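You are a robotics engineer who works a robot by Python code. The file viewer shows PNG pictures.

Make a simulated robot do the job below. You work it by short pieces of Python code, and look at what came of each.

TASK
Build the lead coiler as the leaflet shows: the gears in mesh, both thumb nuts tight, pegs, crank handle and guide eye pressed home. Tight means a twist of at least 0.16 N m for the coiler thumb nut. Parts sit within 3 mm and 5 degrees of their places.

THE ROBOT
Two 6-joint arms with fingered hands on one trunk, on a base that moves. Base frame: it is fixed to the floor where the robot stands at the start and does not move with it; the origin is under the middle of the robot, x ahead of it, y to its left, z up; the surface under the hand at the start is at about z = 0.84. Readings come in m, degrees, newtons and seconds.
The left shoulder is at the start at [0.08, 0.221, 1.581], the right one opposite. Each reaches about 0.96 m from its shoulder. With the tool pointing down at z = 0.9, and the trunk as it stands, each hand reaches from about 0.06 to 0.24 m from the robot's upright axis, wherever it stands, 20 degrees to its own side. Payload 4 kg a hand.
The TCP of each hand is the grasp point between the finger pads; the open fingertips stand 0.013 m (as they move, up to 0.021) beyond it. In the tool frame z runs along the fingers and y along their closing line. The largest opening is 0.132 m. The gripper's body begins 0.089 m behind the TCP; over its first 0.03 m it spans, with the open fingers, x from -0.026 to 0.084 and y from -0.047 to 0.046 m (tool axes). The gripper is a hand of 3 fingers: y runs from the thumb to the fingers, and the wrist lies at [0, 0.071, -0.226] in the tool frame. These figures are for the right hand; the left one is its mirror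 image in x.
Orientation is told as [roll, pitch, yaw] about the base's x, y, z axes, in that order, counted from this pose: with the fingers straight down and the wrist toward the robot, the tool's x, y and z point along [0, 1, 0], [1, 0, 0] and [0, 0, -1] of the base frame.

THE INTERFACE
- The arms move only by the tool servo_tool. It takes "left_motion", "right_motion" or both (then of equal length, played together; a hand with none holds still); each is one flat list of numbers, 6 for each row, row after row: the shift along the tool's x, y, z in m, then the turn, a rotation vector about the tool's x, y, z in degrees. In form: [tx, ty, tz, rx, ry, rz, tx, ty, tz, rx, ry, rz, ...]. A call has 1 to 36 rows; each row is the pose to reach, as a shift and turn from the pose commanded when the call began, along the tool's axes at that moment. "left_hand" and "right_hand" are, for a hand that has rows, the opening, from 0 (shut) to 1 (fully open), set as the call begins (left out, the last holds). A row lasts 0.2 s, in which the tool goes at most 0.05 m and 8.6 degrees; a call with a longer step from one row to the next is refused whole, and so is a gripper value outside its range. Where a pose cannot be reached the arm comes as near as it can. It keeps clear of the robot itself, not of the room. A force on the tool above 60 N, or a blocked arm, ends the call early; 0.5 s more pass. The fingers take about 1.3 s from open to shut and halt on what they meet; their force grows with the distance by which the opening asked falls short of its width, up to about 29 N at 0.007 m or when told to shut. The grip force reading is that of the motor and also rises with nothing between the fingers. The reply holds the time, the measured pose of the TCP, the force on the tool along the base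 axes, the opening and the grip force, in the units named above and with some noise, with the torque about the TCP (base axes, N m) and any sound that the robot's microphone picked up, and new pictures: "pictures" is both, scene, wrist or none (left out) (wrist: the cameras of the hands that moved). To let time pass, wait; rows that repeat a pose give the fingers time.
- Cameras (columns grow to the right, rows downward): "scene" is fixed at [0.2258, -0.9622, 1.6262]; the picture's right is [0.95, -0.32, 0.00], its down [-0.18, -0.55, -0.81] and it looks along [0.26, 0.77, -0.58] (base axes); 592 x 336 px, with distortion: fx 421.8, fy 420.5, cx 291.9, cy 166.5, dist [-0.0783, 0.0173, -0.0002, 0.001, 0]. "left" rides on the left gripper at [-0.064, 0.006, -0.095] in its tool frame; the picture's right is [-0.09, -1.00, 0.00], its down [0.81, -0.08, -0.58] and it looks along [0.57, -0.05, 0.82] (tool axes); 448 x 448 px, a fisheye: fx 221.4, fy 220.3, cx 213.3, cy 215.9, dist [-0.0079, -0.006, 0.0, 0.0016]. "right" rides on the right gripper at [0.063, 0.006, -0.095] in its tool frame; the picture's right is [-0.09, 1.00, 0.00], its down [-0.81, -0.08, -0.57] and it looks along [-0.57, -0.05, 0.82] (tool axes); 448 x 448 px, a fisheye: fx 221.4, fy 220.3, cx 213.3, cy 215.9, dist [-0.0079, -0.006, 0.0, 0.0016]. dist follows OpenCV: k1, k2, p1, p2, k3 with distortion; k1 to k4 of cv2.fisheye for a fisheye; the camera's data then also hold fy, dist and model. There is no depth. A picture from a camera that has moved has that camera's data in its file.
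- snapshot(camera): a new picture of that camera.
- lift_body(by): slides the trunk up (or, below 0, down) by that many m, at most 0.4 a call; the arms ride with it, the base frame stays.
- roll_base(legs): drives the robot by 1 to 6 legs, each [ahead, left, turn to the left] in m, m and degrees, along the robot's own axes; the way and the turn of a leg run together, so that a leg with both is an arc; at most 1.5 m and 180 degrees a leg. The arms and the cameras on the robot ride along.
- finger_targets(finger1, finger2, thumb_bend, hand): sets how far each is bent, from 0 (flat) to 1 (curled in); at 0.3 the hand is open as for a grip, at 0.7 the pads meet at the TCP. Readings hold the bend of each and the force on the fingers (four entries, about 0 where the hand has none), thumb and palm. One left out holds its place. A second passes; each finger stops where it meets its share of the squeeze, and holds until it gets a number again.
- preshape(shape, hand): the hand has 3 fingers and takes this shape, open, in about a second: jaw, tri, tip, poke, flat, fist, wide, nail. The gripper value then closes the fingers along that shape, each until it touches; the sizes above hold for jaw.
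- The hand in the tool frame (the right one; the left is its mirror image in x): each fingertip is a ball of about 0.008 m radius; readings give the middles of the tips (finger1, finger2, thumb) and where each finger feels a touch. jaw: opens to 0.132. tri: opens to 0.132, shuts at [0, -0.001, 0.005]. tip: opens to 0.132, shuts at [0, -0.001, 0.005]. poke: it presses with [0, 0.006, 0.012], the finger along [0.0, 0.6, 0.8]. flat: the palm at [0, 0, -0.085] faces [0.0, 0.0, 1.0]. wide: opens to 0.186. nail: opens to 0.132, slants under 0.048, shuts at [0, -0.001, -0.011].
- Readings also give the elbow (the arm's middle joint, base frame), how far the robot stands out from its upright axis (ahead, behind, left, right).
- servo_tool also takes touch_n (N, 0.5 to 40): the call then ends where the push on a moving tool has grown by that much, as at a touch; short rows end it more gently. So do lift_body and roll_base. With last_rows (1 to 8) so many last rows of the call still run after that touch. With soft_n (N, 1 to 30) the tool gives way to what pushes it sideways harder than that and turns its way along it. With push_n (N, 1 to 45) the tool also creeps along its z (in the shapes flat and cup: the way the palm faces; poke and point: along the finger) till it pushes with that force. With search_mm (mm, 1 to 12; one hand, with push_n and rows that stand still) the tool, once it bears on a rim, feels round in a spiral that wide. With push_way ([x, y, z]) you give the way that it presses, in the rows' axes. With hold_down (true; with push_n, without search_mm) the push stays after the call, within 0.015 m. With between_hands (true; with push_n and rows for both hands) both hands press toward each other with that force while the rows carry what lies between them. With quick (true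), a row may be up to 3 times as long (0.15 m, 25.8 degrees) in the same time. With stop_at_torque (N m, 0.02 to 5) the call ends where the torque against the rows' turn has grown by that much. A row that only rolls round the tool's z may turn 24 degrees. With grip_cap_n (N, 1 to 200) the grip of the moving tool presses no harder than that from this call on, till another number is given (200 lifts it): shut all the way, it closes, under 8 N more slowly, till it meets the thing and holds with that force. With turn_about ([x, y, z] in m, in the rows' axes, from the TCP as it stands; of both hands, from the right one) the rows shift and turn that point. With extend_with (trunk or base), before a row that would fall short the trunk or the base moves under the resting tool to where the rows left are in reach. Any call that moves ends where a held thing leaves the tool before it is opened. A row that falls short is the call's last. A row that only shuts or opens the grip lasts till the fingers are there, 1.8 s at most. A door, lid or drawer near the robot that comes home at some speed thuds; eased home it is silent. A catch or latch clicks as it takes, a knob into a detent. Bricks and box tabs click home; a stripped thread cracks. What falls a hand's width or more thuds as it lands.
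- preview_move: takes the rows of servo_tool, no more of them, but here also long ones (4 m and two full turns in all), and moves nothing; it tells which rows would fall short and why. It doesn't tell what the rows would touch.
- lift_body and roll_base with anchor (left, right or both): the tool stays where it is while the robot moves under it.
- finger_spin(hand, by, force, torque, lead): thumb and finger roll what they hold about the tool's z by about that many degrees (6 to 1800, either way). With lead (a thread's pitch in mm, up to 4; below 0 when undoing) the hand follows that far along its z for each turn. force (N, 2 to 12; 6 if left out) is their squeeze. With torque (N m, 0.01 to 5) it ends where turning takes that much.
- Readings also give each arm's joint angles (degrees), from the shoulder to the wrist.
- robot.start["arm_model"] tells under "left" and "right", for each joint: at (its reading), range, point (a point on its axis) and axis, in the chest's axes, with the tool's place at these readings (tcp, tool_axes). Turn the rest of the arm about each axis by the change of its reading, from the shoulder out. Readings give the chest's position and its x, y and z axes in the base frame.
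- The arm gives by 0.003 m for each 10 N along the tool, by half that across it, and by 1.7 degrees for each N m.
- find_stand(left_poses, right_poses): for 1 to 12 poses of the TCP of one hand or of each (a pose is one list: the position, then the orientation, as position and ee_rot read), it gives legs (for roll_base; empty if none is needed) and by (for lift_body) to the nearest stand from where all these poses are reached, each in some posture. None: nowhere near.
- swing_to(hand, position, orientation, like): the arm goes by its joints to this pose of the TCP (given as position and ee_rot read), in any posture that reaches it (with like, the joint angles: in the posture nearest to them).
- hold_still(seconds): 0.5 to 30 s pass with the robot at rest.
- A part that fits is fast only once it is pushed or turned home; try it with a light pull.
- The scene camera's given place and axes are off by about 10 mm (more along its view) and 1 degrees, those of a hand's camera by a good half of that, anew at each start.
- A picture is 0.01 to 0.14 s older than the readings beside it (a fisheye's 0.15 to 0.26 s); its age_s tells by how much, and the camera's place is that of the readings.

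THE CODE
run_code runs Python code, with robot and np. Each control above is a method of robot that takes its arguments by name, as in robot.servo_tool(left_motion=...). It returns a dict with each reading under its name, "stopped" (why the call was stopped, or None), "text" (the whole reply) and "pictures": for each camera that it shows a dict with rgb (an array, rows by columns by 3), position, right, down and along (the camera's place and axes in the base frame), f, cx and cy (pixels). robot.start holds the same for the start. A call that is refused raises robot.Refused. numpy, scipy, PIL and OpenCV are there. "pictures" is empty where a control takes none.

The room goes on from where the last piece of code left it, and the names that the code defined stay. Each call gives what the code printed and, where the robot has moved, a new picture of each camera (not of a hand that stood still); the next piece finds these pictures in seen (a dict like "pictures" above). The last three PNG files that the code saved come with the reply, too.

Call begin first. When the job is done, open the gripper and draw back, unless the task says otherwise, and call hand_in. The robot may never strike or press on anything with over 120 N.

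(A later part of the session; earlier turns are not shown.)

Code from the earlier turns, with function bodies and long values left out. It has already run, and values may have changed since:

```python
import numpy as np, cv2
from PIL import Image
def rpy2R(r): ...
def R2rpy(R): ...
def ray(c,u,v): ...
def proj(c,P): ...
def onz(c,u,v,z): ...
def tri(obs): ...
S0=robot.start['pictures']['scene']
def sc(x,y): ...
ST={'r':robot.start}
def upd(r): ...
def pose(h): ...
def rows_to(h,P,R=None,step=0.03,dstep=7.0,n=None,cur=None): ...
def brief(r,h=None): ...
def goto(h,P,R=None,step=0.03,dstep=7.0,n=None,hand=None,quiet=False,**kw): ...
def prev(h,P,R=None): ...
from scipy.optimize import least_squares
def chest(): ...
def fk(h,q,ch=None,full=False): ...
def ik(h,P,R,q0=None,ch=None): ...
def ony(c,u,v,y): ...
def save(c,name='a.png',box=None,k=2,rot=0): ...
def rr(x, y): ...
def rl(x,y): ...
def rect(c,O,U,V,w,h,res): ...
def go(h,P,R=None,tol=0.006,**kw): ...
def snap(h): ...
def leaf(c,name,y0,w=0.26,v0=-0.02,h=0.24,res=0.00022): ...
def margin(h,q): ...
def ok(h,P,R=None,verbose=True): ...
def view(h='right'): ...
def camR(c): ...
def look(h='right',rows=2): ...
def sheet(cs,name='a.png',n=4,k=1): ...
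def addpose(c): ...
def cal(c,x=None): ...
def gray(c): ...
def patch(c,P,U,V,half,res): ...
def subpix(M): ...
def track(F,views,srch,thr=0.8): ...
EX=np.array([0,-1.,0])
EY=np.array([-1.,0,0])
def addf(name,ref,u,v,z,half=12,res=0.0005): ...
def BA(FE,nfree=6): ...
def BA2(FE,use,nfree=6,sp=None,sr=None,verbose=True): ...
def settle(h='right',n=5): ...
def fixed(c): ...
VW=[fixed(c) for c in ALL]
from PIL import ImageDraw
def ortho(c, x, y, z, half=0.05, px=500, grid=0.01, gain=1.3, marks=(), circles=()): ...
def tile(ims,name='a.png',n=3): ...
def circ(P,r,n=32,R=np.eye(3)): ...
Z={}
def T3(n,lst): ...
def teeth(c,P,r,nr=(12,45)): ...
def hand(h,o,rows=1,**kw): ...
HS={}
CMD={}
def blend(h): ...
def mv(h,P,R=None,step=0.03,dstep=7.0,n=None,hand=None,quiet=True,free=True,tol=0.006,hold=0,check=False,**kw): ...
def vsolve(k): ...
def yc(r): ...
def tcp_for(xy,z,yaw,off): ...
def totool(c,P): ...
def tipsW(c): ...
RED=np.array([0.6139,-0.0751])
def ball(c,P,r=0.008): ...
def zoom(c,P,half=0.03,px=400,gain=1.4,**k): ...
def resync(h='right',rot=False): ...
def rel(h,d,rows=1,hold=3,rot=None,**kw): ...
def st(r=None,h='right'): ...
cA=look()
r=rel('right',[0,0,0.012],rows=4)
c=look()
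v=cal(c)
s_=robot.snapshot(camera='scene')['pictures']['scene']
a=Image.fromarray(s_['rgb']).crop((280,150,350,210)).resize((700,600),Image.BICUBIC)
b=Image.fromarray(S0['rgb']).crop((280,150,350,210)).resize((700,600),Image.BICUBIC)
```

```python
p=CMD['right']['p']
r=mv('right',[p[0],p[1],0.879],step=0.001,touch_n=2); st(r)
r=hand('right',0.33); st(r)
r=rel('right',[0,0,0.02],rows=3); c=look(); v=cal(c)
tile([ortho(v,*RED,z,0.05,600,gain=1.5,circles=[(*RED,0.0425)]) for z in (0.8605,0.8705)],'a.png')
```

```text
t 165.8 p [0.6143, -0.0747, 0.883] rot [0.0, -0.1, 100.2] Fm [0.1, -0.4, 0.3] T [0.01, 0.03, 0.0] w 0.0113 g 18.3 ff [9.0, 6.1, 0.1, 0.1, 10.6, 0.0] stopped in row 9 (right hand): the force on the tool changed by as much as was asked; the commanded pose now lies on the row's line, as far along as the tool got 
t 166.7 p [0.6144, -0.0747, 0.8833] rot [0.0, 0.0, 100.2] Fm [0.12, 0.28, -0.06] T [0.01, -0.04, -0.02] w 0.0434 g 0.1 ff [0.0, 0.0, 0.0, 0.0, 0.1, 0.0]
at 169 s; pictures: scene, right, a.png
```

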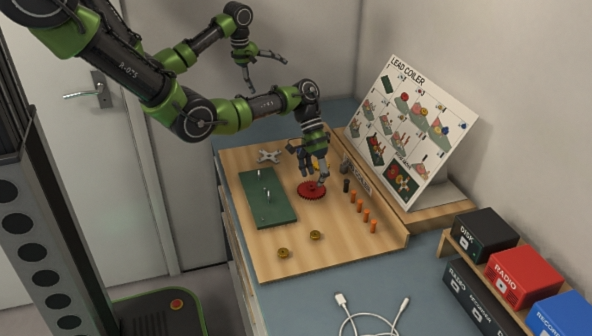

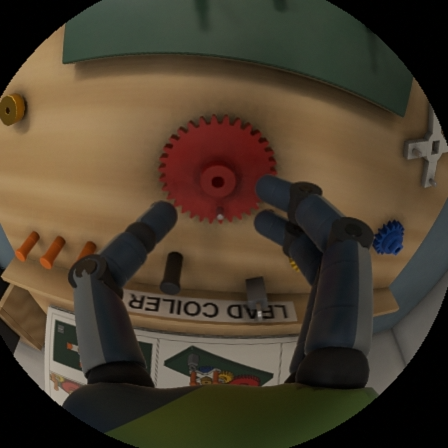

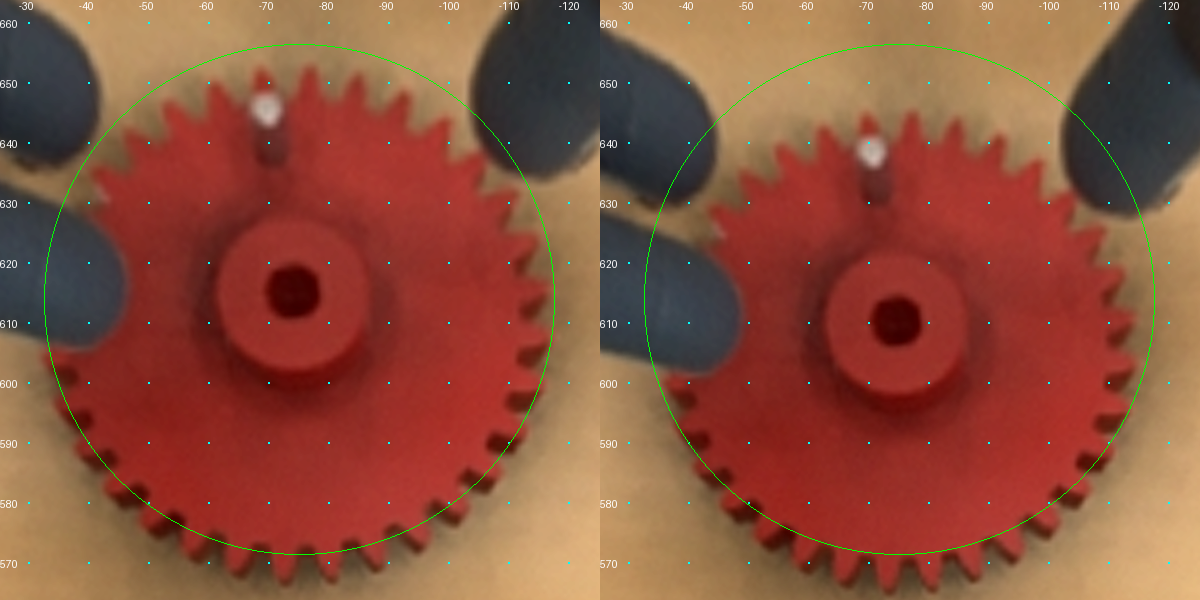

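```python
RED=np.array([0.6103,-0.0747])
def st(r=None,h='right'):
    r=r or ST['r']
    print('t',r['clock'],'p',r[h+'_position'],'rot',r[h+'_ee_rot'],'Fm',r.get(h+'_mean force',r[h+'_force']),'T',r[h+'_wrist_torque'],'w',r[h+'_width'],'g',r[h+'_finger_force'],'ff',[r[h+'_finger forces'][i] for i in (0,1,4)],'|',(r['stopped'] or '')[:110], {k:v for k,v in r.items() if 'sound' in k or 'heard' in k} or '')
def tp(r=None,h='right'):
    r=r or ST['r']; print('   tips',np.round(np.array(r[h+'_fingertips'])*1000,1).tolist(),'touch',[None if t is None or len(t)==0 else np.round(np.array(t)*1000,1).tolist() for t in r.get(h+'_touch',[])])
mv('right',tcp_for(RED,0.89,100,(0,0)),[0,0,100],hand=0.76,hold=3)
r=mv('right',tcp_for(RED,0.858,100,(0,0)),step=0.002,touch_n=2); st(r); tp(r)
for i in range(6):
    r=rel('right',[0,0,-0.0006]); st(r); tp(r)
    if r['right_mean force'][2]>2.5: break
```

```text
t 173.1 p [0.6107, -0.0755, 0.8652] rot [0.0, -0.1, 100.2] Fm [1.0, 0.3, 0.9] T [0.05, 0.04, -0.02] w 0.101 g 0.0 ff [0.0, 0.3, 0.0] | stopped in row 16 (right hand): the force on the tool changed by as much as was asked; the commanded pose now  
   tips [[11.2, 57.7, 4.8], [-11.9, 58.4, 5.1], [-0.4, -59.0, 4.4]] touch [None, [-11.5, 61.7, 14.0], None]
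t 174.1 p [0.6107, -0.0753, 0.8653] rot [0.0, 0.0, 100.2] Fm [-0.13, -0.21, 0.12] T [0.06, -0.03, 0.02] w 0.1011 g 0.1 ff [0.0, 0.4, 0.1] |  
   tips [[11.2, 57.7, 4.8], [-11.9, 58.4, 5.1], [-0.4, -59.0, 4.4]] touch [None, [-11.2, 61.9, 14.6], None]
t 175.0 p [0.6105, -0.0746, 0.8652] rot [-0.1, -0.2, 100.1] Fm [-0.38, -0.16, 1.69] T [0.09, -0.01, 0.07] w 0.1008 g 0.0 ff [0.1, 1.7, 0.1] |  
   tips [[11.2, 57.7, 4.8], [-11.9, 58.4, 5.1], [-0.4, -59.0, 4.4]] touch [None, [-11.0, 61.9, 14.7], None]
t 175.9 p [0.6105, -0.0744, 0.8651] rot [-0.1, -0.2, 100.1] Fm [-0.1, -0.38, 2.34] T [0.14, 0.0, 0.02] w 0.1008 g 0.1 ff [0.0, 2.1, 0.2] |  
   tips [[11.2, 57.7, 4.8], [-11.9, 58.4, 5.1], [-0.4, -59.0, 4.4]] touch [None, [-10.9, 62.1, 13.6], None]
t 177.3 p [0.6106, -0.0748, 0.8647] rot [-0.2, -0.3, 100.2] Fm [-0.35, -0.07, 4.61] T [0.29, 0.11, 0.06] w 0.0979 g 0.1 ff [2.0, 2.4, 0.0] |  
   tips [[11.2, 57.7, 4.8], [-11.9, 58.4, 5.1], [-0.4, -59.0, 4.4]] touch [[11.9, 61.8, 12.8], [-10.7, 62.8, 14.9], None]
at 177 s; pictures: scene, right
```

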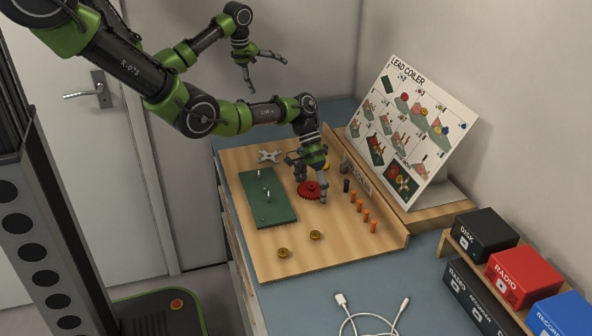

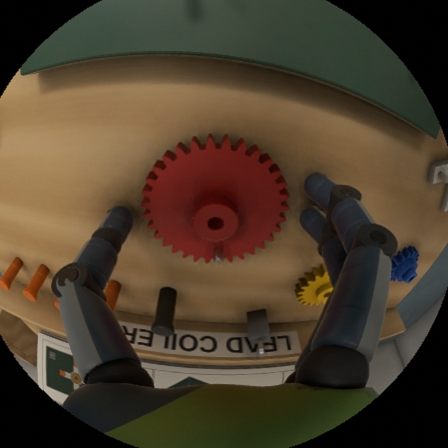

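```python
mv('right',tcp_for(RED,0.90,100,(0,yc(.012))),[0,0,100],step=0.01)
upd(robot.preshape(shape='nail',hand='right'))
r=hand('right',0.28); st(r); tp(r)
mv('right',tcp_for(RED,0.868,100,(0,yc(.012))),step=0.01)
r=mv('right',tcp_for(RED,0.852,100,(0,yc(.012))),step=0.002,touch_n=2); st(r); tp(r)
def push(h,n,rows=4,hand=None,**kw):
    a={h+'_motion':[0]*6*rows}
    if hand is not None: a[h+'_hand']=hand
    r=upd(robot.servo_tool(**a,push_n=n,**kw)); resync(h); return r
r=push('right',3); st(r); tp(r)
```

```text
t 182.1 p [0.6107, -0.0762, 0.9016] rot [0.0, -0.2, 100.1] Fm [0.09, 0.07, 0.12] T [0.01, -0.01, -0.02] w 0.036 g 0.0 ff [0.0, 0.1, 0.0] |  
   tips [[11.4, 25.9, -10.8], [-12.2, 26.8, -10.4], [-0.2, -26.8, -11.8]] touch []
t 185.3 p [0.6101, -0.0749, 0.8624] rot [0.0, -0.2, 100.1] Fm [0.0, 0.1, -0.6] T [-0.02, 0.0, -0.01] w 0.037 g 0.2 ff [0.0, 0.0, 0.5] | stopped in row 7 (right hand): the force on the tool changed by as much as was asked; the commanded pose now l 
   tips [[11.3, 26.5, -9.9], [-12.2, 26.8, -10.4], [0.8, -27.7, -12.1]] touch [None, None, [0.4, -27.1, -0.7]]
t 186.3 p [0.61, -0.0749, 0.862] rot [0.0, 0.2, 100.1] Fm [-0.11, -0.77, 2.11] T [-0.08, -0.04, -0.01] w 0.0369 g 0.1 ff [0.0, 0.0, 2.6] |  
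   tips [[11.3, 26.5, -9.9], [-12.2, 26.8, -10.4], [0.8, -27.7, -12.1]] touch [None, None, [0.7, -26.2, -1.5]]
at 186 s; pictures: scene, right
```

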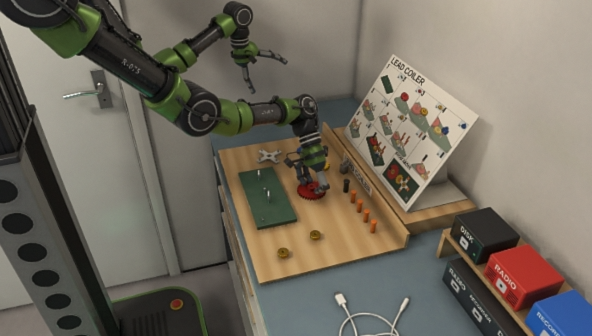

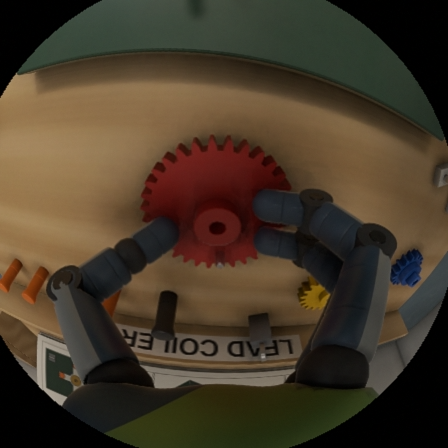

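```python
r=push('right',3,rows=8,hand=0.0,grip_cap_n=6); st(r); tp(r)
r=push('right',5,rows=6); st(r); tp(r)
cA=look(); st(); tp()
r=rel('right',[0,0,0.010],rows=3); st(r); tp(r)
cB=look(rows=8); st(); tp()
tile([zoom(cal(cA),cA['tp'],0.06,700,gain=2),zoom(cal(cB),cB['tp'],0.06,700,gain=2)],'a.png')
```

```text
t 189.2 p [0.6116, -0.0757, 0.8599] rot [0.0, 0.0, 100.0] Fm [0.4, 0.04, 2.5] T [-0.02, 0.05, -0.01] w 0.0166 g 5.8 ff [4.2, 2.6, 9.5] |  
   tips [[11.7, 15.9, -11.0], [-12.4, 15.4, -11.5], [-0.4, -17.4, -11.7]] touch [[8.8, 10.5, -6.6], [-7.2, 9.9, -6.4], [1.1, -12.1, -8.3]]
t 190.5 p [0.6116, -0.0757, 0.8599] rot [0.0, 0.0, 100.0] Fm [-0.32, -0.54, 5.13] T [-0.01, -0.02, -0.01] w 0.0166 g 6.1 ff [4.2, 2.6, 9.8] |  
   tips [[11.7, 15.9, -11.0], [-12.4, 15.4, -11.5], [-0.4, -17.4, -11.7]] touch [[7.5, 10.8, -6.2], [-6.6, 10.4, -7.0], [0.6, -12.2, -8.6]]
t 191.0 p [0.6116, -0.0757, 0.8599] rot [0.0, 0.0, 100.0] Fm [-0.51, -0.85, 5.36] T [-0.03, 0.02, -0.02] w 0.0166 g 6.0 ff [4.2, 2.6, 9.8] |  
   tips [[11.7, 15.9, -11.0], [-12.4, 15.4, -11.5], [-0.4, -17.4, -11.7]] touch [[8.1, 11.0, -6.9], [-6.8, 10.2, -7.1], [1.0, -12.0, -8.1]]
t 192.3 p [0.6128, -0.0749, 0.8692] rot [0.0, 0.0, 100.0] Fm [-0.35, 0.17, -0.34] T [-0.01, 0.01, -0.03] w 0.0162 g 6.4 ff [3.6, 2.2, 5.9] |  
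   tips [[11.7, 15.9, -11.0], [-12.4, 15.4, -11.5], [-0.4, -17.4, -11.7]] touch [[7.9, 11.5, -8.2], [-6.6, 9.9, -8.5], [1.6, -11.2, -11.4]]
t 194.2 p [0.6127, -0.075, 0.8692] rot [0.0, 0.0, 100.0] Fm [-0.09, 0.2, -0.47] T [-0.03, -0.03, -0.02] w 0.0161 g 4.6 ff [2.8, 2.1, 5.1] |  
   tips [[11.7, 15.9, -11.0], [-12.4, 15.4, -11.5], [-0.5, -17.9, -12.1]] touch [[8.8, 10.3, -8.7], [-7.0, 9.4, -7.4], [1.8, -11.2, -11.4]]
at 194 s; pictures: scene, right, a.png
```

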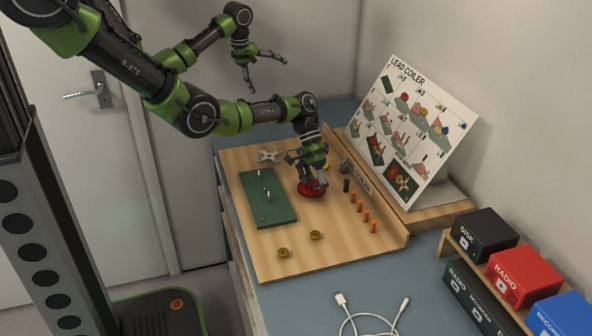

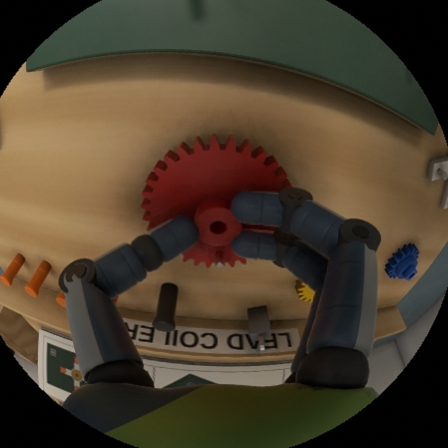

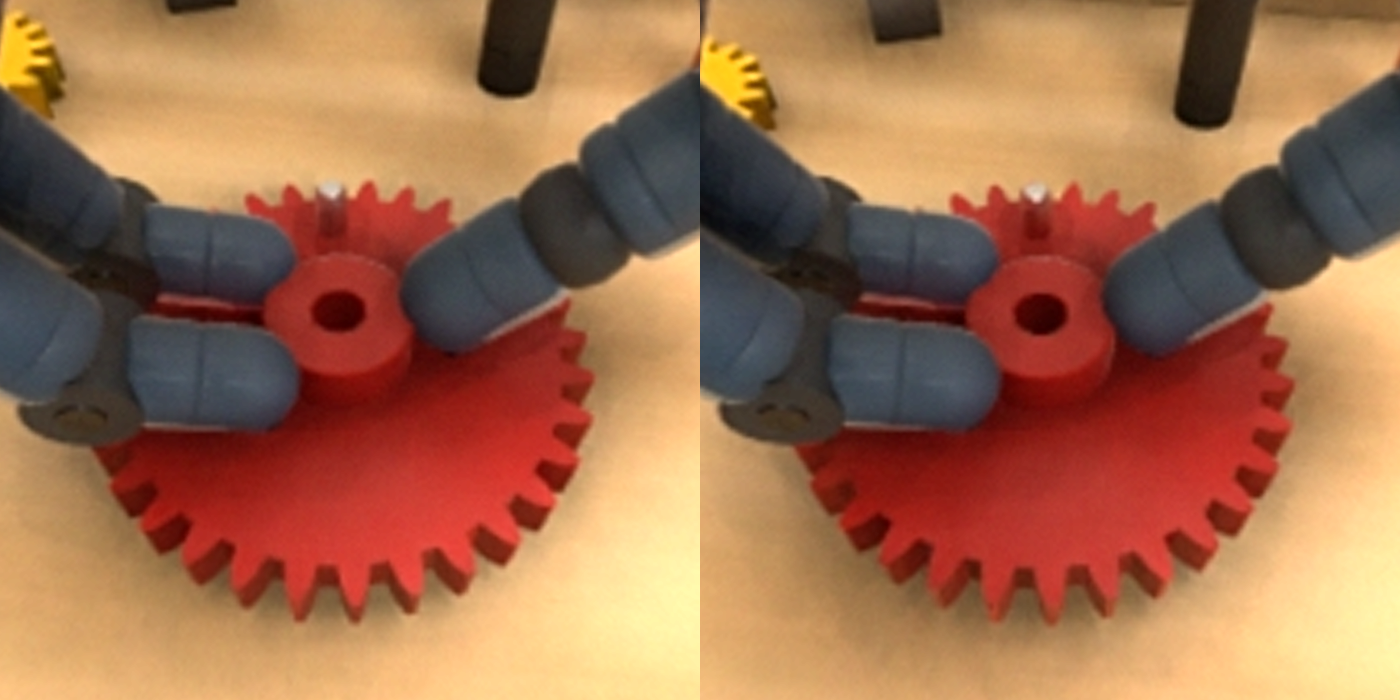

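```python
def samp(c,G):
    uv=proj(c,G).astype(np.float32); sh=uv.shape[:-1]; uv=uv.reshape(1,-1,2) if uv.ndim<3 else uv
    out=cv2.remap(c['rgb'].astype(np.float32),uv[...,0],uv[...,1],cv2.INTER_CUBIC)
    return out.reshape(sh+(3,)),uv.reshape(sh+(2,))
PL=dict(x=0.4766,y=-0.0574,a=87.6,L=0.124,W=0.0545,zt=0.8635,zb=0.8505)
def plate_axes(pl):
    a=np.radians(pl['a']); return np.array([np.cos(a),np.sin(a),0]),np.array([-np.sin(a),np.cos(a),0])
def plate_edges(pl):
    u,w=plate_axes(pl); C=np.array([pl['x'],pl['y'],0])
    return [(C+u*pl['L'],u,w,pl['W']),(C-u*pl['L'],-u,w,pl['W']),(C+w*pl['W'],w,u,pl['L']),(C-w*pl['W'],-w,u,pl['L'])]
def edge_obs(c,pl,rng=0.005):
    obs=[]; s=np.linspace(-rng,rng,41)
    for i,(M,n,t,h) in enumerate(plate_edges(pl)):
        out=(c['position']-M)@n
        if -0.004<out<0.004: continue
        z=pl['zb'] if out>0 else pl['zt']
        ts=np.arange(-h+0.008,h-0.008,0.004); G=M+[0,0,z]+ts[:,None,None]*t+s[None,:,None]*n
        col,uv=samp(c,G); g=col[...,1]-col[...,0]
        for j in range(len(ts)):
            if np.hypot(*(uv[j,20]-[213,216]))>232 or uv[j].min()<2 or uv[j].max()>445: continue
            ci=col[j,:6].mean(0);co=col[j,-6:].mean(0)
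            if not(ci[1]>ci[0]*1.12 and ci[1]>ci[2]*1.08 and 1.15<co[0]/max(co[1],1)<1.55 and 1.2<co[1]/max(co[2],1)<1.9): continue
            m=(g[j,:6].mean()+g[j,-6:].mean())/2; k=np.where((g[j,:-1]>m)&(g[j,1:]<=m))[0]
            if len(k)!=1: continue
            k=k[0]; f=(g[j,k]-m)/(g[j,k]-g[j,k+1]); q=uv[j,k]*(1-f)+uv[j,k+1]*f
            obs.append((i,out>0,ray(c,*q)))
    return obs
def edge_res(pos,obs,pl):
    E=plate_edges(pl); r=[]
    for i,b,d in obs:
        z=pl['zb'] if b else pl['zt']; Q=pos+d*(z-pos[2])/d[2]; M,n,t,h=E[i]; r.append((Q-M)@n*1000*(0.4 if b else 1)*min(1,abs(d[2])*0.15/np.linalg.norm(Q-pos)*1.3))
    return np.array(r)
ks=[0,1,2,3,4,5,6,7,8,9,10,11,12,13,22,24,26,28,30,32]
keys=['x','y','a','L','W','zt','zb']
for it in range(2):
    OB={k:edge_obs(VW[k],PL) for k in ks}
    def f(x):
        pl=dict(zip(keys,x[:7])); r=[]
        for j,k in enumerate(ks):
            e=x[7+3*j:10+3*j]; r+= [edge_res(VW[k]['position']+e/1000,OB[k],pl),e*0.5]
        return np.concatenate(r)
    s=least_squares(f,np.r_[[PL[k] for k in keys],np.zeros(3*len(ks))],loss='soft_l1',f_scale=0.2,x_scale=np.r_[[.001,.001,.3,.001,.001,.001,.001],np.ones(3*len(ks))],max_nfev=12)
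    PL=dict(zip(keys,s.x[:7])); print({k:round(v,4) for k,v in PL.items()},np.median(np.abs(s.fun)))
for j,k in enumerate(ks):
    e=s.x[7+3*j:10+3*j]; print(k,len(OB[k]),np.round(e,2)); VW[k]['position']=VW[k]['position']+e/1000
u,w=plate_axes(PL);C=np.array([PL['x'],PL['y'],0])
for n,lst in [('b',[(3,286,203),(4,594,318),(8,847,92),(13,1278,238)]),('y',[(3,265,660),(4,608,708),(8,861,597),(13,1335,690)]),('r',[(3,241,940),(4,611,988),(8,915,940),(13,1376,992)]),('s',[(2,208,197),(3,619,202),(4,985,178),(1,1392,190)])]:
    P,e=tri([(VW[k],*Z[n,k].back(a%400,b%400)) for k,a,b in lst]); print(n,P,round((P-C)@u*1000,2),round((P-C)@w*1000,2),np.abs(e).max())
```

```text
{'x': np.float64(0.4767), 'y': np.float64(-0.0578), 'a': np.float64(87.4118), 'L': np.float64(0.1249), 'W': np.float64(0.055), 'zt': np.float64(0.8652), 'zb': np.float64(0.8628)} 0.05105933408333226
{'x': np.float64(0.4766), 'y': np.float64(-0.0577), 'a': np.float64(87.404), 'L': np.float64(0.1251), 'W': np.float64(0.055), 'zt': np.float64(0.8653), 'zb': np.float64(0.862)} 0.05410372817393505
0 91 [ 0.15  0.3  -0.09]
1 163 [-0.03  0.43 -0.2 ]
2 149 [-0.12 -0.22  0.13]
3 89 [-0.    0.41  0.2 ]
4 156 [ 0.    0.06 -0.13]
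5 82 [ 0.11  0.18 -0.42]
6 65 [ 0.02 -0.03 -0.12]
7 47 [ 0.38  0.22 -0.03]
8 83 [ 0.29 -0.21  0.25]
9 91 [-0.24  0.03 -0.3 ]
10 126 [-0.05 -0.03  0.12]
11 97 [-0.12  0.01  0.14]
12 123 [ 0.01 -0.17 -0.  ]
13 92 [-0.3  -0.04 -0.21]
22 117 [-0.01 -0.13  0.12]
24 119 [-0.04 -0.1   0.22]
26 119 [-0.02 -0.13  0.21]
28 119 [-0.04 -0.11  0.11]
30 117 [ 0.04 -0.06 -0.04]
32 119 [ 0.04 -0.16 -0.06]
b [ 0.4746 -0.0961  0.9065] -38.51 0.2 0.8
y [ 0.4771 -0.0511  0.8825] 6.54 -0.21 0.6
r [0.4803 0.0144 0.9009] 72.18 -0.41 0.2
s [ 0.436  -0.1619  0.8739] -106.01 35.85 0.6
at 194 s; pictures: none, as the robot has not moved
```

```python
PL['L']=0.125;PL['W']=0.055;PL['zb']=0.862
def plate_in(v,verbose=True,rng=0.005):
    pl=dict(PL)
    for it in range(2):
        ob=edge_obs(v,pl,rng)
        def mk(x): return dict(PL,x=PL['x']+x[0]/1000,y=PL['y']+x[1]/1000,a=PL['a']+x[2],zt=PL['zt']+x[3]/1000,zb=PL['zb']+x[3]/1000)
        s=least_squares(lambda x:np.r_[edge_res(v['position'],ob,mk(x)),x*np.array([.2,.2,2,.5])],np.zeros(4),loss='soft_l1',f_scale=0.2); pl=mk(s.x)
    if verbose: print('  plate d',np.round(s.x,2),'n',[sum(1 for o in ob if o[0]==i) for i in range(4)],'med',round(np.median(np.abs(s.fun)),2))
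    return pl
def onplate(pl,a,b,h):
    u,w=plate_axes(pl); return np.array([pl['x'],pl['y'],pl['zt']])+u*a+w*b+[0,0,h]
AX=dict(r=(0.0717,0,0.0356),y=(0.0067,0,0.0172),b=(-0.0383,0,0.0412),s=(-0.106,0.036,0.0086))
def darkblob(v,P,rad=0.007,ch=None):
    P=np.array(P,float)
    for it in range(3):
        s=np.linspace(-rad,rad,57); G=P+s[None,:,None]*EX+s[:,None,None]*EY
        col,_=samp(v,G); g=col.mean(2) if ch is None else col[...,ch]
        rr_=np.hypot(s[None,:],s[:,None]); hi=np.median(g[(rr_>rad*0.8)&(rr_<rad)]); lo=np.percentile(g[rr_<rad*0.8],10)
        m=(g<(hi+lo)/2)&(rr_<rad*0.9); P=G[m].mean(0)
    return P,np.sqrt(m.sum()/np.pi)*(s[1]-s[0])
def held_hole(c,zt,guess=(0,0.0015),rad=0.007,ch=None):
    v=cal(c); P,r_=darkblob(v,c['tp']+c['tR']@np.array([guess[0],guess[1],zt]),rad,ch); return P,totool(c,P),r_
print(held_hole(cA,-0.0106,ch=0),held_hole(cB,-0.0106,ch=0))
off=held_hole(cB,-0.0106,ch=0)[1]
p=CMD['right']['p']
mv('right',[p[0],p[1],0.935],step=0.012)
T=onplate(PL,*AX['r'])
mv('right',tcp_for(T,0.935,178.5,off),[0,0,178.5],step=0.015,dstep=6,check=True)
mv('right',tcp_for(T,0.916,178.5,off),[0,0,178.5],step=0.006,check=True)
c=look(); st(); v=cal(c); pl=plate_in(v); P,o,r_=held_hole(c,-0.0106,ch=0); print(o,r_,'err mm',(onplate(pl,*AX['r'])-P)*1000)
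```

```text
(array([ 0.6114, -0.074 ,  0.8705]), array([-0.0001,  0.0017, -0.0106]), np.float64(0.004169853418621522)) (array([ 0.612 , -0.0737,  0.8798]), array([ 0.0004,  0.0014, -0.0106]), np.float64(0.0041291007833085544))
t 201.1 p [0.4818, 0.0147, 0.9159] rot [0.1, 0.2, 178.3] Fm [-0.26, 0.0, -0.29] T [-0.02, 0.0, 0.0] w 0.0157 g 5.8 ff [3.4, 2.2, 5.3] |  
  plate d [-0.12  0.01 -0.01  1.16] n [0, 0, 31, 28] med 0.05
[ 0.0005  0.0019 -0.0106] 0.004075757252979697 err mm [ -0.145   -0.2793 -24.4644]
at 201 s; pictures: scene, right
```

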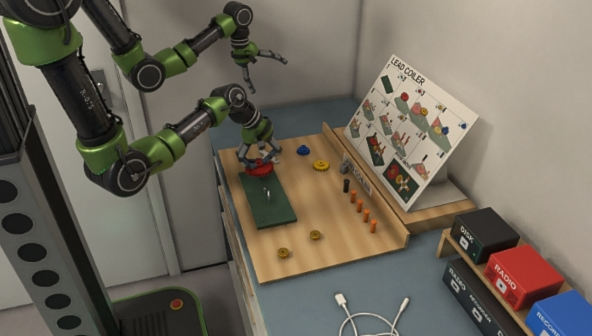

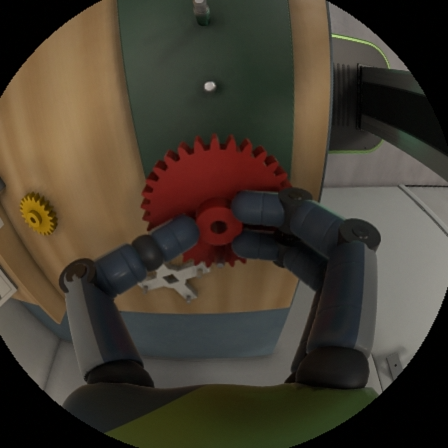

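```python
Ty=onplate(pl,*AX['y']);Tb=onplate(pl,*AX['b'])
tile([ortho(v,Ty[0],Ty[1],Ty[2],0.012,500,grid=0.002,gain=1.5,circles=[(Ty[0],Ty[1],0.004)]),ortho(v,Tb[0],Tb[1],Tb[2],0.012,500,grid=0.002,gain=1.5,circles=[(Tb[0],Tb[1],0.003)])],'a.png')
```

```text
at 201 s; pictures: a.png
```

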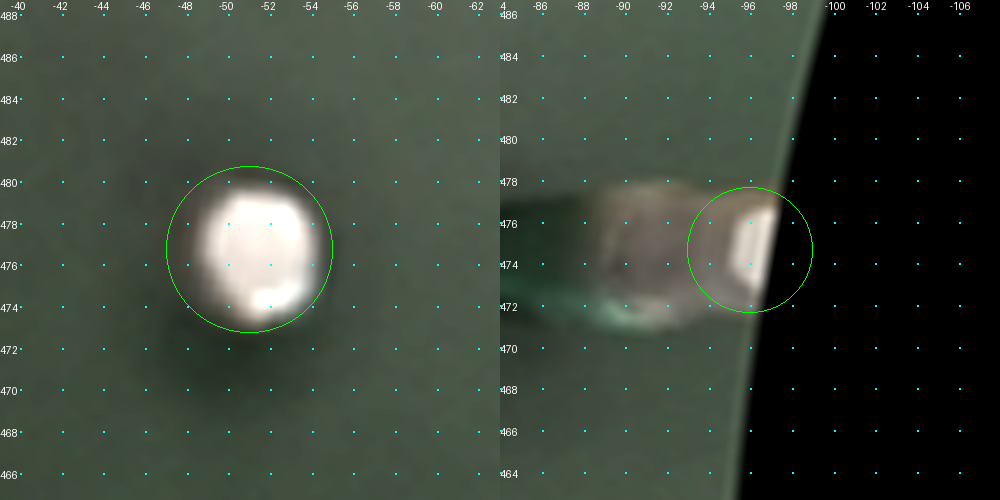

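```python
p=CMD['right']['p']+[-0.00015,-0.0007,0]
r=mv('right',[p[0],p[1],0.913],free=False); st(r)
r=mv('right',[p[0],p[1],0.872],step=0.002,touch_n=2.5); st(r); tp(r)
```

```text
t 201.9 p [0.4817, 0.0134, 0.9129] rot [0.1, 0.2, 178.3] Fm [0.6, -1.1, 0.4] T [0.0, -0.01, 0.0] w 0.0157 g 4.3 ff [3.3, 1.6, 4.7] |  
t 205.6 p [0.4811, 0.0136, 0.8846] rot [0.1, 0.2, 178.3] Fm [-0.9, 0.8, 0.0] T [-0.02, 0.03, 0.0] w 0.0162 g 6.2 ff [3.2, 2.4, 5.2] | stopped in row 16 (right hand): the force on the tool changed by as much as was asked; the commanded pose now  
   tips [[12.1, 16.3, -10.1], [-12.4, 15.4, -11.5], [0.0, -16.9, -12.8]] touch [[9.6, 9.8, -8.9], [-7.5, 9.9, -8.5], [1.0, -10.9, -11.5]]
at 206 s; pictures: scene, right
```

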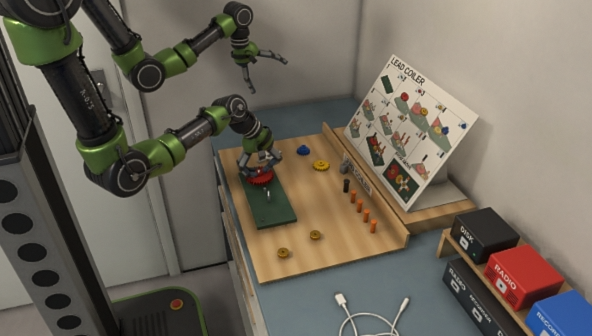

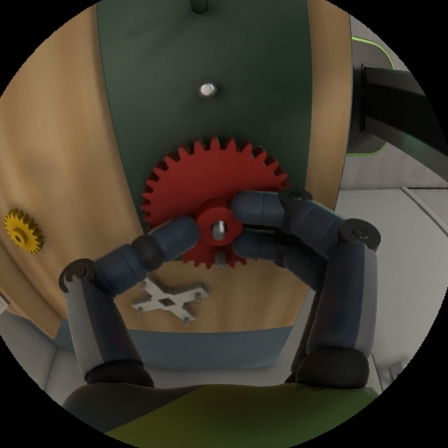

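```python
for i in range(3):
    r=push('right',4,rows=8); st(r)
    if r['right_position'][2]<0.8765: break
tp()
```

```text
t 207.4 p [0.4815, 0.014, 0.8807] rot [0.1, 0.3, 178.3] Fm [-0.71, 2.78, 0.32] T [-0.02, 0.03, -0.04] w 0.0162 g 5.7 ff [3.1, 3.7, 5.7] |  
t 209.2 p [0.4812, 0.0133, 0.877] rot [0.1, 0.3, 178.3] Fm [-0.64, 2.96, 0.53] T [-0.02, 0.03, -0.04] w 0.0162 g 6.2 ff [3.5, 3.4, 5.6] |  
t 211.0 p [0.4826, 0.0139, 0.8762] rot [0.1, 0.3, 178.3] Fm [-1.44, 2.68, 2.89] T [-0.07, 0.03, -0.01] w 0.0163 g 6.0 ff [4.0, 3.9, 6.1] |  
   tips [[11.6, 15.7, -11.4], [-12.4, 15.4, -11.5], [0.0, -16.9, -12.8]] touch [[7.8, 11.2, -7.0], [-7.0, 10.1, -6.6], [0.6, -10.3, -10.2]]
at 211 s; pictures: scene, right
```

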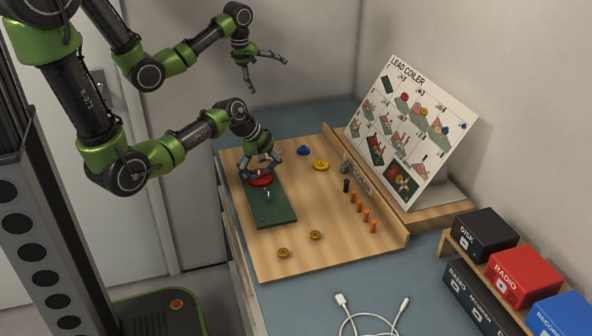

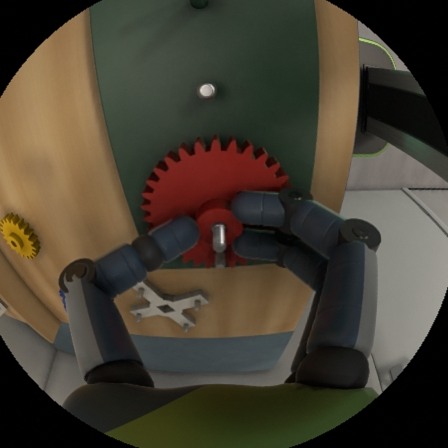

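```python
r=hand('right',0.3,rows=2); st(r)
p=CMD['right']['p']; mv('right',[p[0],p[1],0.93],step=0.01)
upd(robot.preshape(shape='jaw',hand='right')); hand('right',1.0)
mv('right',[0.49,0.03,0.96],[0,0,170],check=True)
c=look(); v=cal(c); pl=plate_in(v); Tr=onplate(pl,0.0717,0,0.010)
tile([ortho(v,Tr[0],Tr[1]-0.02,Tr[2],0.075,900,circles=[(Tr[0],Tr[1],0.0425),(*onplate(pl,0.0717+0.029,0,0)[:2],0.0025)])],'a.png')
def phase(v,P,N,r,w,amask=None):
    a,col=teeth(v,P,r); g=col@np.array(w,float)
    if amask is not None: m=amask(np.degrees(a)); a=a[m]; g=g[m]
    g=g-cv2.blur(g[None].astype(np.float32),(int(720/N),1))[0]
    z=np.sum(g*np.exp(1j*N*a)); return np.degrees(np.angle(z))/N%(360/N),abs(z)/len(a)
print('red tooth at',phase(v,Tr,32,0.040,[1,-1.5,0]))
```

```text
t 213.2 p [0.4828, 0.0144, 0.8779] rot [0.1, 0.2, 178.3] Fm [-0.76, 0.99, 0.22] T [-0.01, 0.0, 0.0] w 0.0387 g 0.0 ff [0.0, 0.1, 0.2] |  
  plate d [ 0.58 -1.26 -0.07  1.58] n [21, 0, 40, 40] med 0.08
red tooth at (np.float64(6.260597872239792), np.float64(14.701823762035689))
at 218 s; pictures: scene, right, a.png
```

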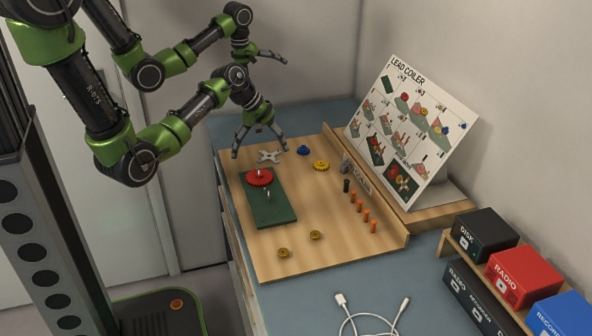

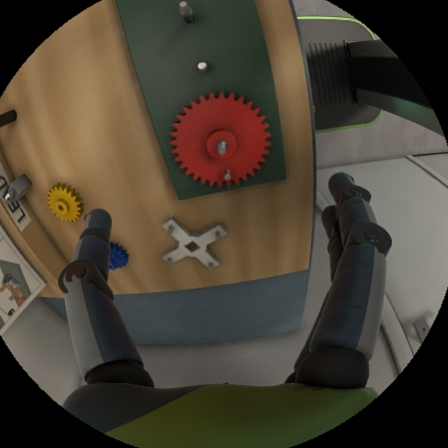

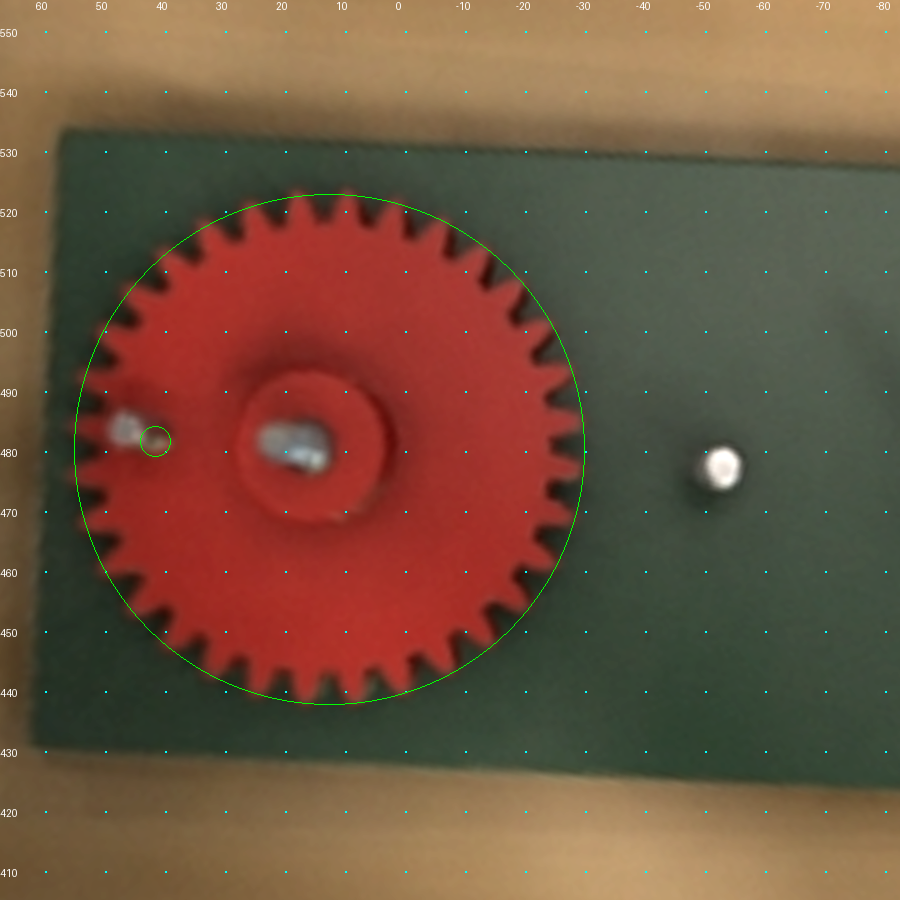

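```python
AX['r']=(0.0722,0,0.0356)
def toolplane(c,x0,half=0.09,px=720):
    v=cal(c); res=2*half/px; s=(np.arange(px)-(px-1)/2)*res
    G=c['tp']+(np.array([x0,0,-0.04])+s[None,:,None]*np.array([0,1,0])+s[:,None,None]*np.array([0,0,1]))@c['tR'].T
    col,_=samp(v,G); im=Image.fromarray(np.clip(col*1.8,0,255).astype(np.uint8)); d=ImageDraw.Draw(im)
    for y in range(-80,81,10):
        d.text(((y/1000)/res+px/2-8,0),str(y))
        for z in range(-120,41,10):
            u,w=(y/1000)/res+px/2,(z/1000+0.04)/res+px/2; d.rectangle([u-.5,w-.5,u+.5,w+.5],fill=(0,255,255))
            if y==0: d.text((0,w-5),str(z))
    return im
tile([toolplane(HS['jaw',0.45],0.0),toolplane(HS['nail',0.45],0.0),toolplane(HS['jaw',0.1],0.0),toolplane(HS['nail',0.2],0.0)],'a.png',2)
tile([ortho(VW[8],0.72,0.0,0.8505,0.08,700),ortho(VW[8],0.72,0.0,0.88,0.08,700),ortho(VW[7],0.72,0.0,0.8505,0.08,700),ortho(VW[7],0.72,0.0,0.88,0.08,700)],'b.png',2)
```

```text
at 218 s; pictures: a.png, b.png
```

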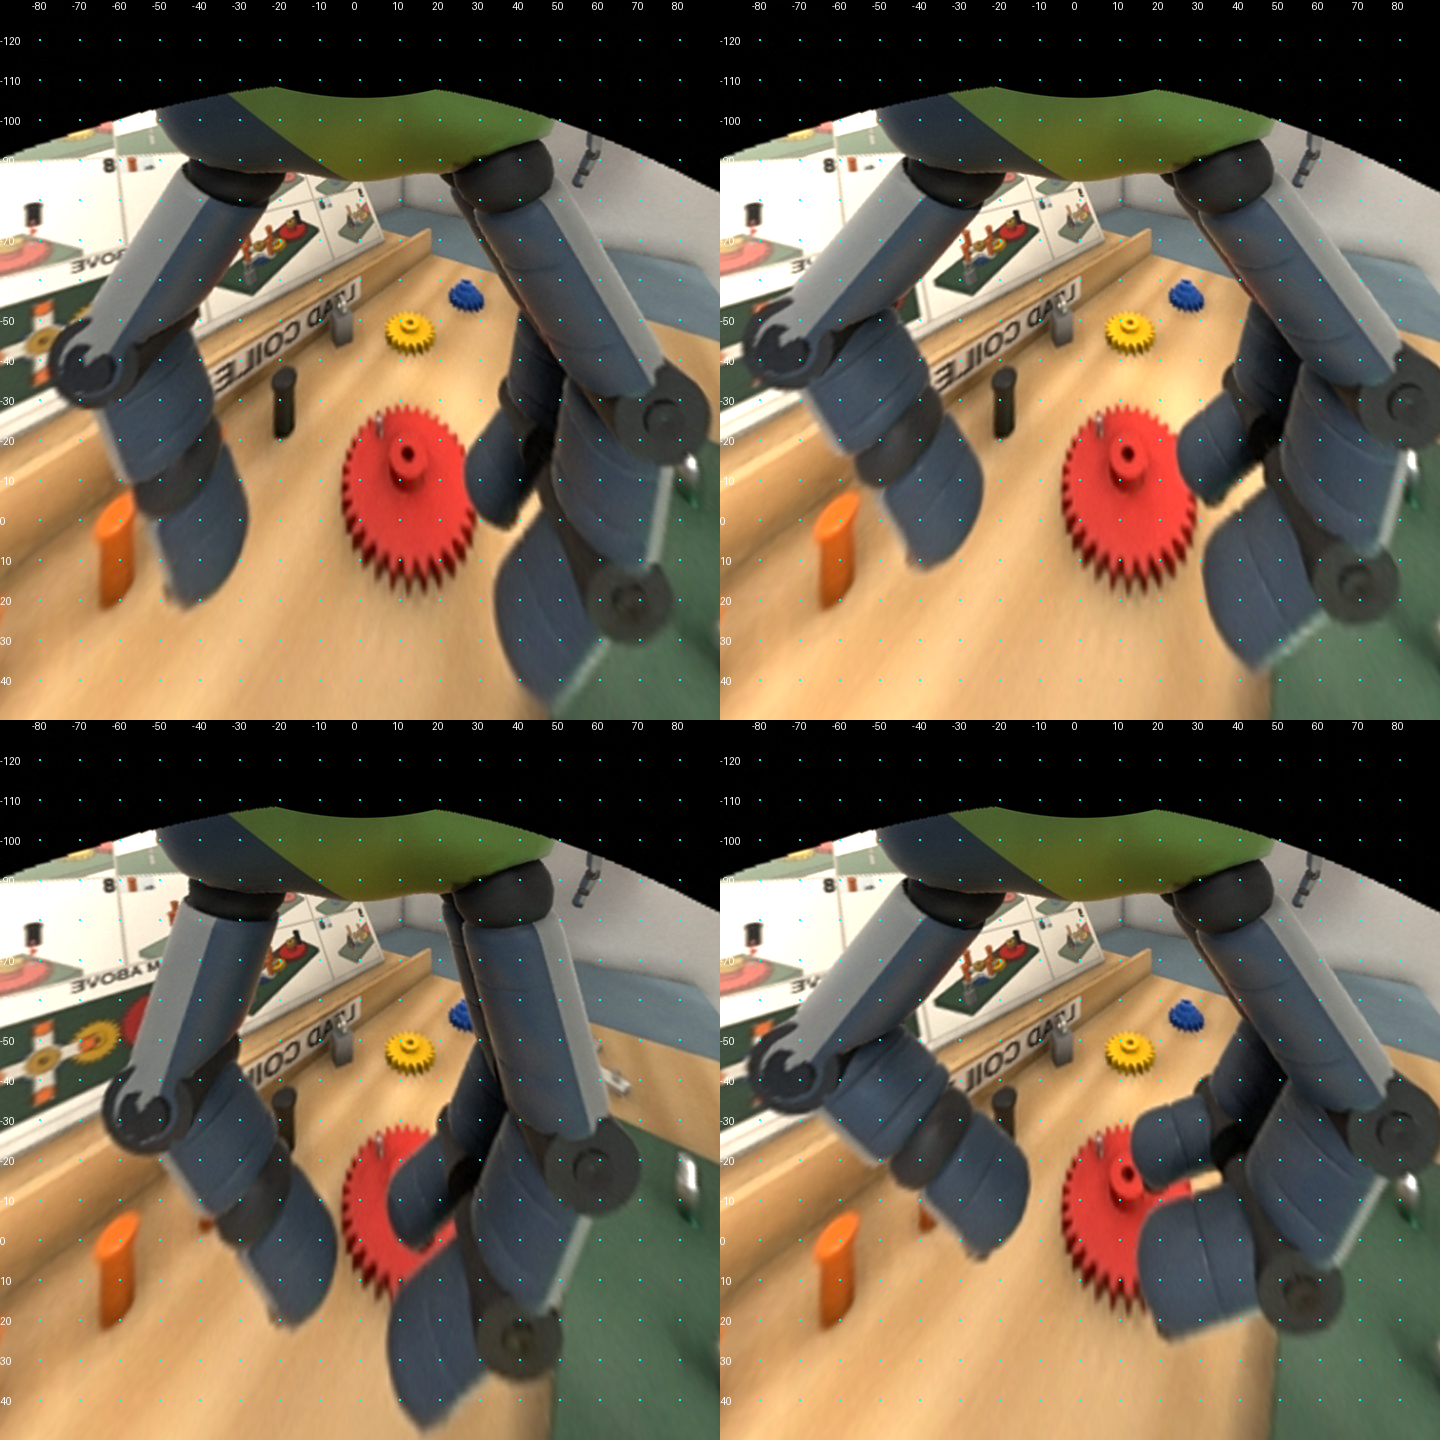

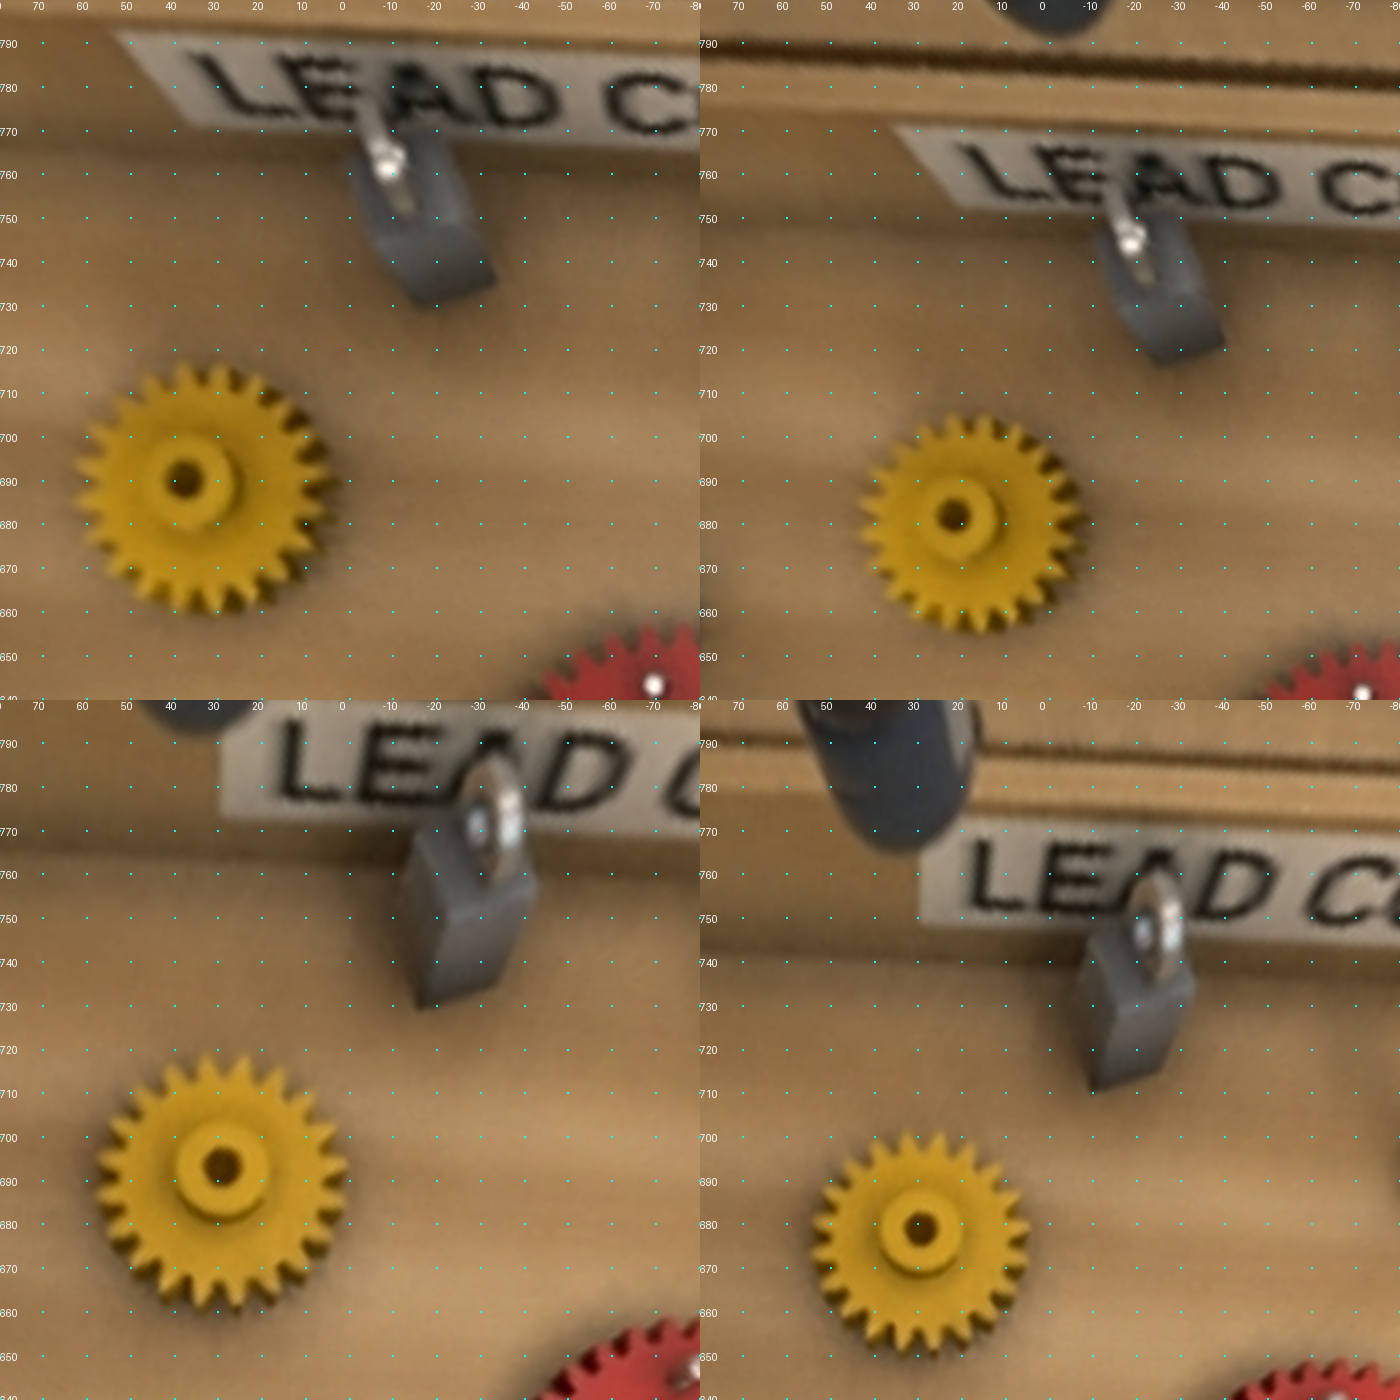

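```python
YEL=np.array([0.6848,0.0295]);BLU=np.array([0.663,0.126]);CRO=np.array([0.5494,0.1327]);EYE=np.array([0.741,-0.0228])
def reach(h,P,o,dz=0,dxy=(0,0),q0=None):
    ch=(chest()[0]+[dxy[0],dxy[1],dz],chest()[1])
    q,e=ik(h,np.asarray(P,float),o,q0 if q0 is not None else [-20,20,0,60,-35,-80,-110],ch)
    return ('%d'%margin(h,q) if e<0.05 else 'X'),q
for dz in (0,-0.03,-0.06,-0.09):
    print(dz,[(n,[reach('right',[*P,z],[0,0,yaw],dz)[0] for z in (0.85,0.94)]) for n,P,yaw in [('yel',YEL,177),('blu',BLU,177),('cro',CRO,160),('yax',(0.477,-0.051),177),('bax',(0.475,-0.096),177),('bax',(0.475,-0.096),132),('eye',EYE,108)]])
print('yellow tooth',[phase(VW[k],[*YEL,0.8605],20,0.0255,[.5,.5,-1.5]) for k in (7,8,9)])
```

```text
0 [('yel', ['X', '28']), ('blu', ['X', '22']), ('cro', ['28', '40']), ('yax', ['30', '24']), ('bax', ['23', '17']), ('bax', ['36', '25']), ('eye', ['X', 'X'])]
-0.03 [('yel', ['16', '26']), ('blu', ['X', '31']), ('cro', ['38', '36']), ('yax', ['28', '22']), ('bax', ['21', '16']), ('bax', ['32', '21']), ('eye', ['X', 'X'])]
-0.06 [('yel', ['29', '23']), ('blu', ['X', '35']), ('cro', ['44', '32']), ('yax', ['26', '20']), ('bax', ['19', '14']), ('bax', ['28', '17']), ('eye', ['X', 'X'])]
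-0.09 [('yel', ['28', '22']), ('blu', ['22', '32']), ('cro', ['40', '28']), ('yax', ['24', '19']), ('bax', ['17', '13']), ('bax', ['25', '13']), ('eye', ['X', 'X'])]
yellow tooth [(np.float64(7.496656904365127), np.float64(5.26278549148883)), (np.float64(6.844014935466134), np.float64(2.846709528402764)), (np.float64(6.992371947781334), np.float64(1.9615815379945))]
at 218 s; pictures: none, as the robot has not moved
```

```python
resync('left',True)
mv('left',[0.62,0.33,1.12],[0,-62,0],check=True,quiet=False)
mv('right',[0.58,0.03,1.04],[0,0,170],check=True)
def lift(by):
    r=upd(robot.lift_body(by=by)); 
    for h in ('left','right'): resync(h)
    brief(r); return r
lift(-0.09)
mv('right',tcp_for(YEL,0.93,177,(0,0)),[0,0,177],hand=0.54,check=True)
mv('right',tcp_for(YEL,0.885,177,(0,0)),[0,0,177],step=0.012,check=True)
c=look(); st(); v=cal(c); P,r_=darkblob(v,[*YEL,0.8665]); print(P,r_,totool(c,P))
print(phase(v,[P[0],P[1],0.8605],20,0.0255,[.5,.5,-1.5]))
tile([ortho(v,*YEL,0.8605,0.05,700,circles=[(*P[:2],0.0275)]+[(t[0],t[1],0.008) for t in tipsW(c)])],'a.png')
```

```text
left t 218.9 pos [0.6202, 0.3323, 1.1209] rot [-0.1, -62.2, 0.0] F [-0.2, 0.9, -0.2] T [-0.01, 0.0, -0.03] w 0.1316 ff 0.0 stop: None
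left t 222.2 pos [0.6193, 0.3326, 1.0315] rot [-0.1, -62.2, 0.0] F [0.1, 0.4, 0.3] T [0.0, 0.03, 0.01] w 0.1316 ff 0.0 stop: None
right t 222.2 pos [0.58, 0.0308, 0.9495] rot [-0.1, -0.3, 170.0] F [0.2, 0.3, 0.0] T [-0.01, -0.01, -0.02] w 0.1309 ff 0.1 stop: None
t 225.8 p [0.6849, 0.0285, 0.8838] rot [-0.1, 0.0, 176.9] Fm [0.28, 0.04, -0.03] T [0.02, 0.02, 0.0] w 0.0713 g 0.1 ff [0.1, 0.0, 0.0] |  
[0.685  0.0283 0.8665] 0.0041603004772784915 [ 0.0002 -0.0001  0.0173]
(np.float64(7.514060142767745), np.float64(10.166657094289722))
at 226 s; pictures: scene, right, left, a.png
```

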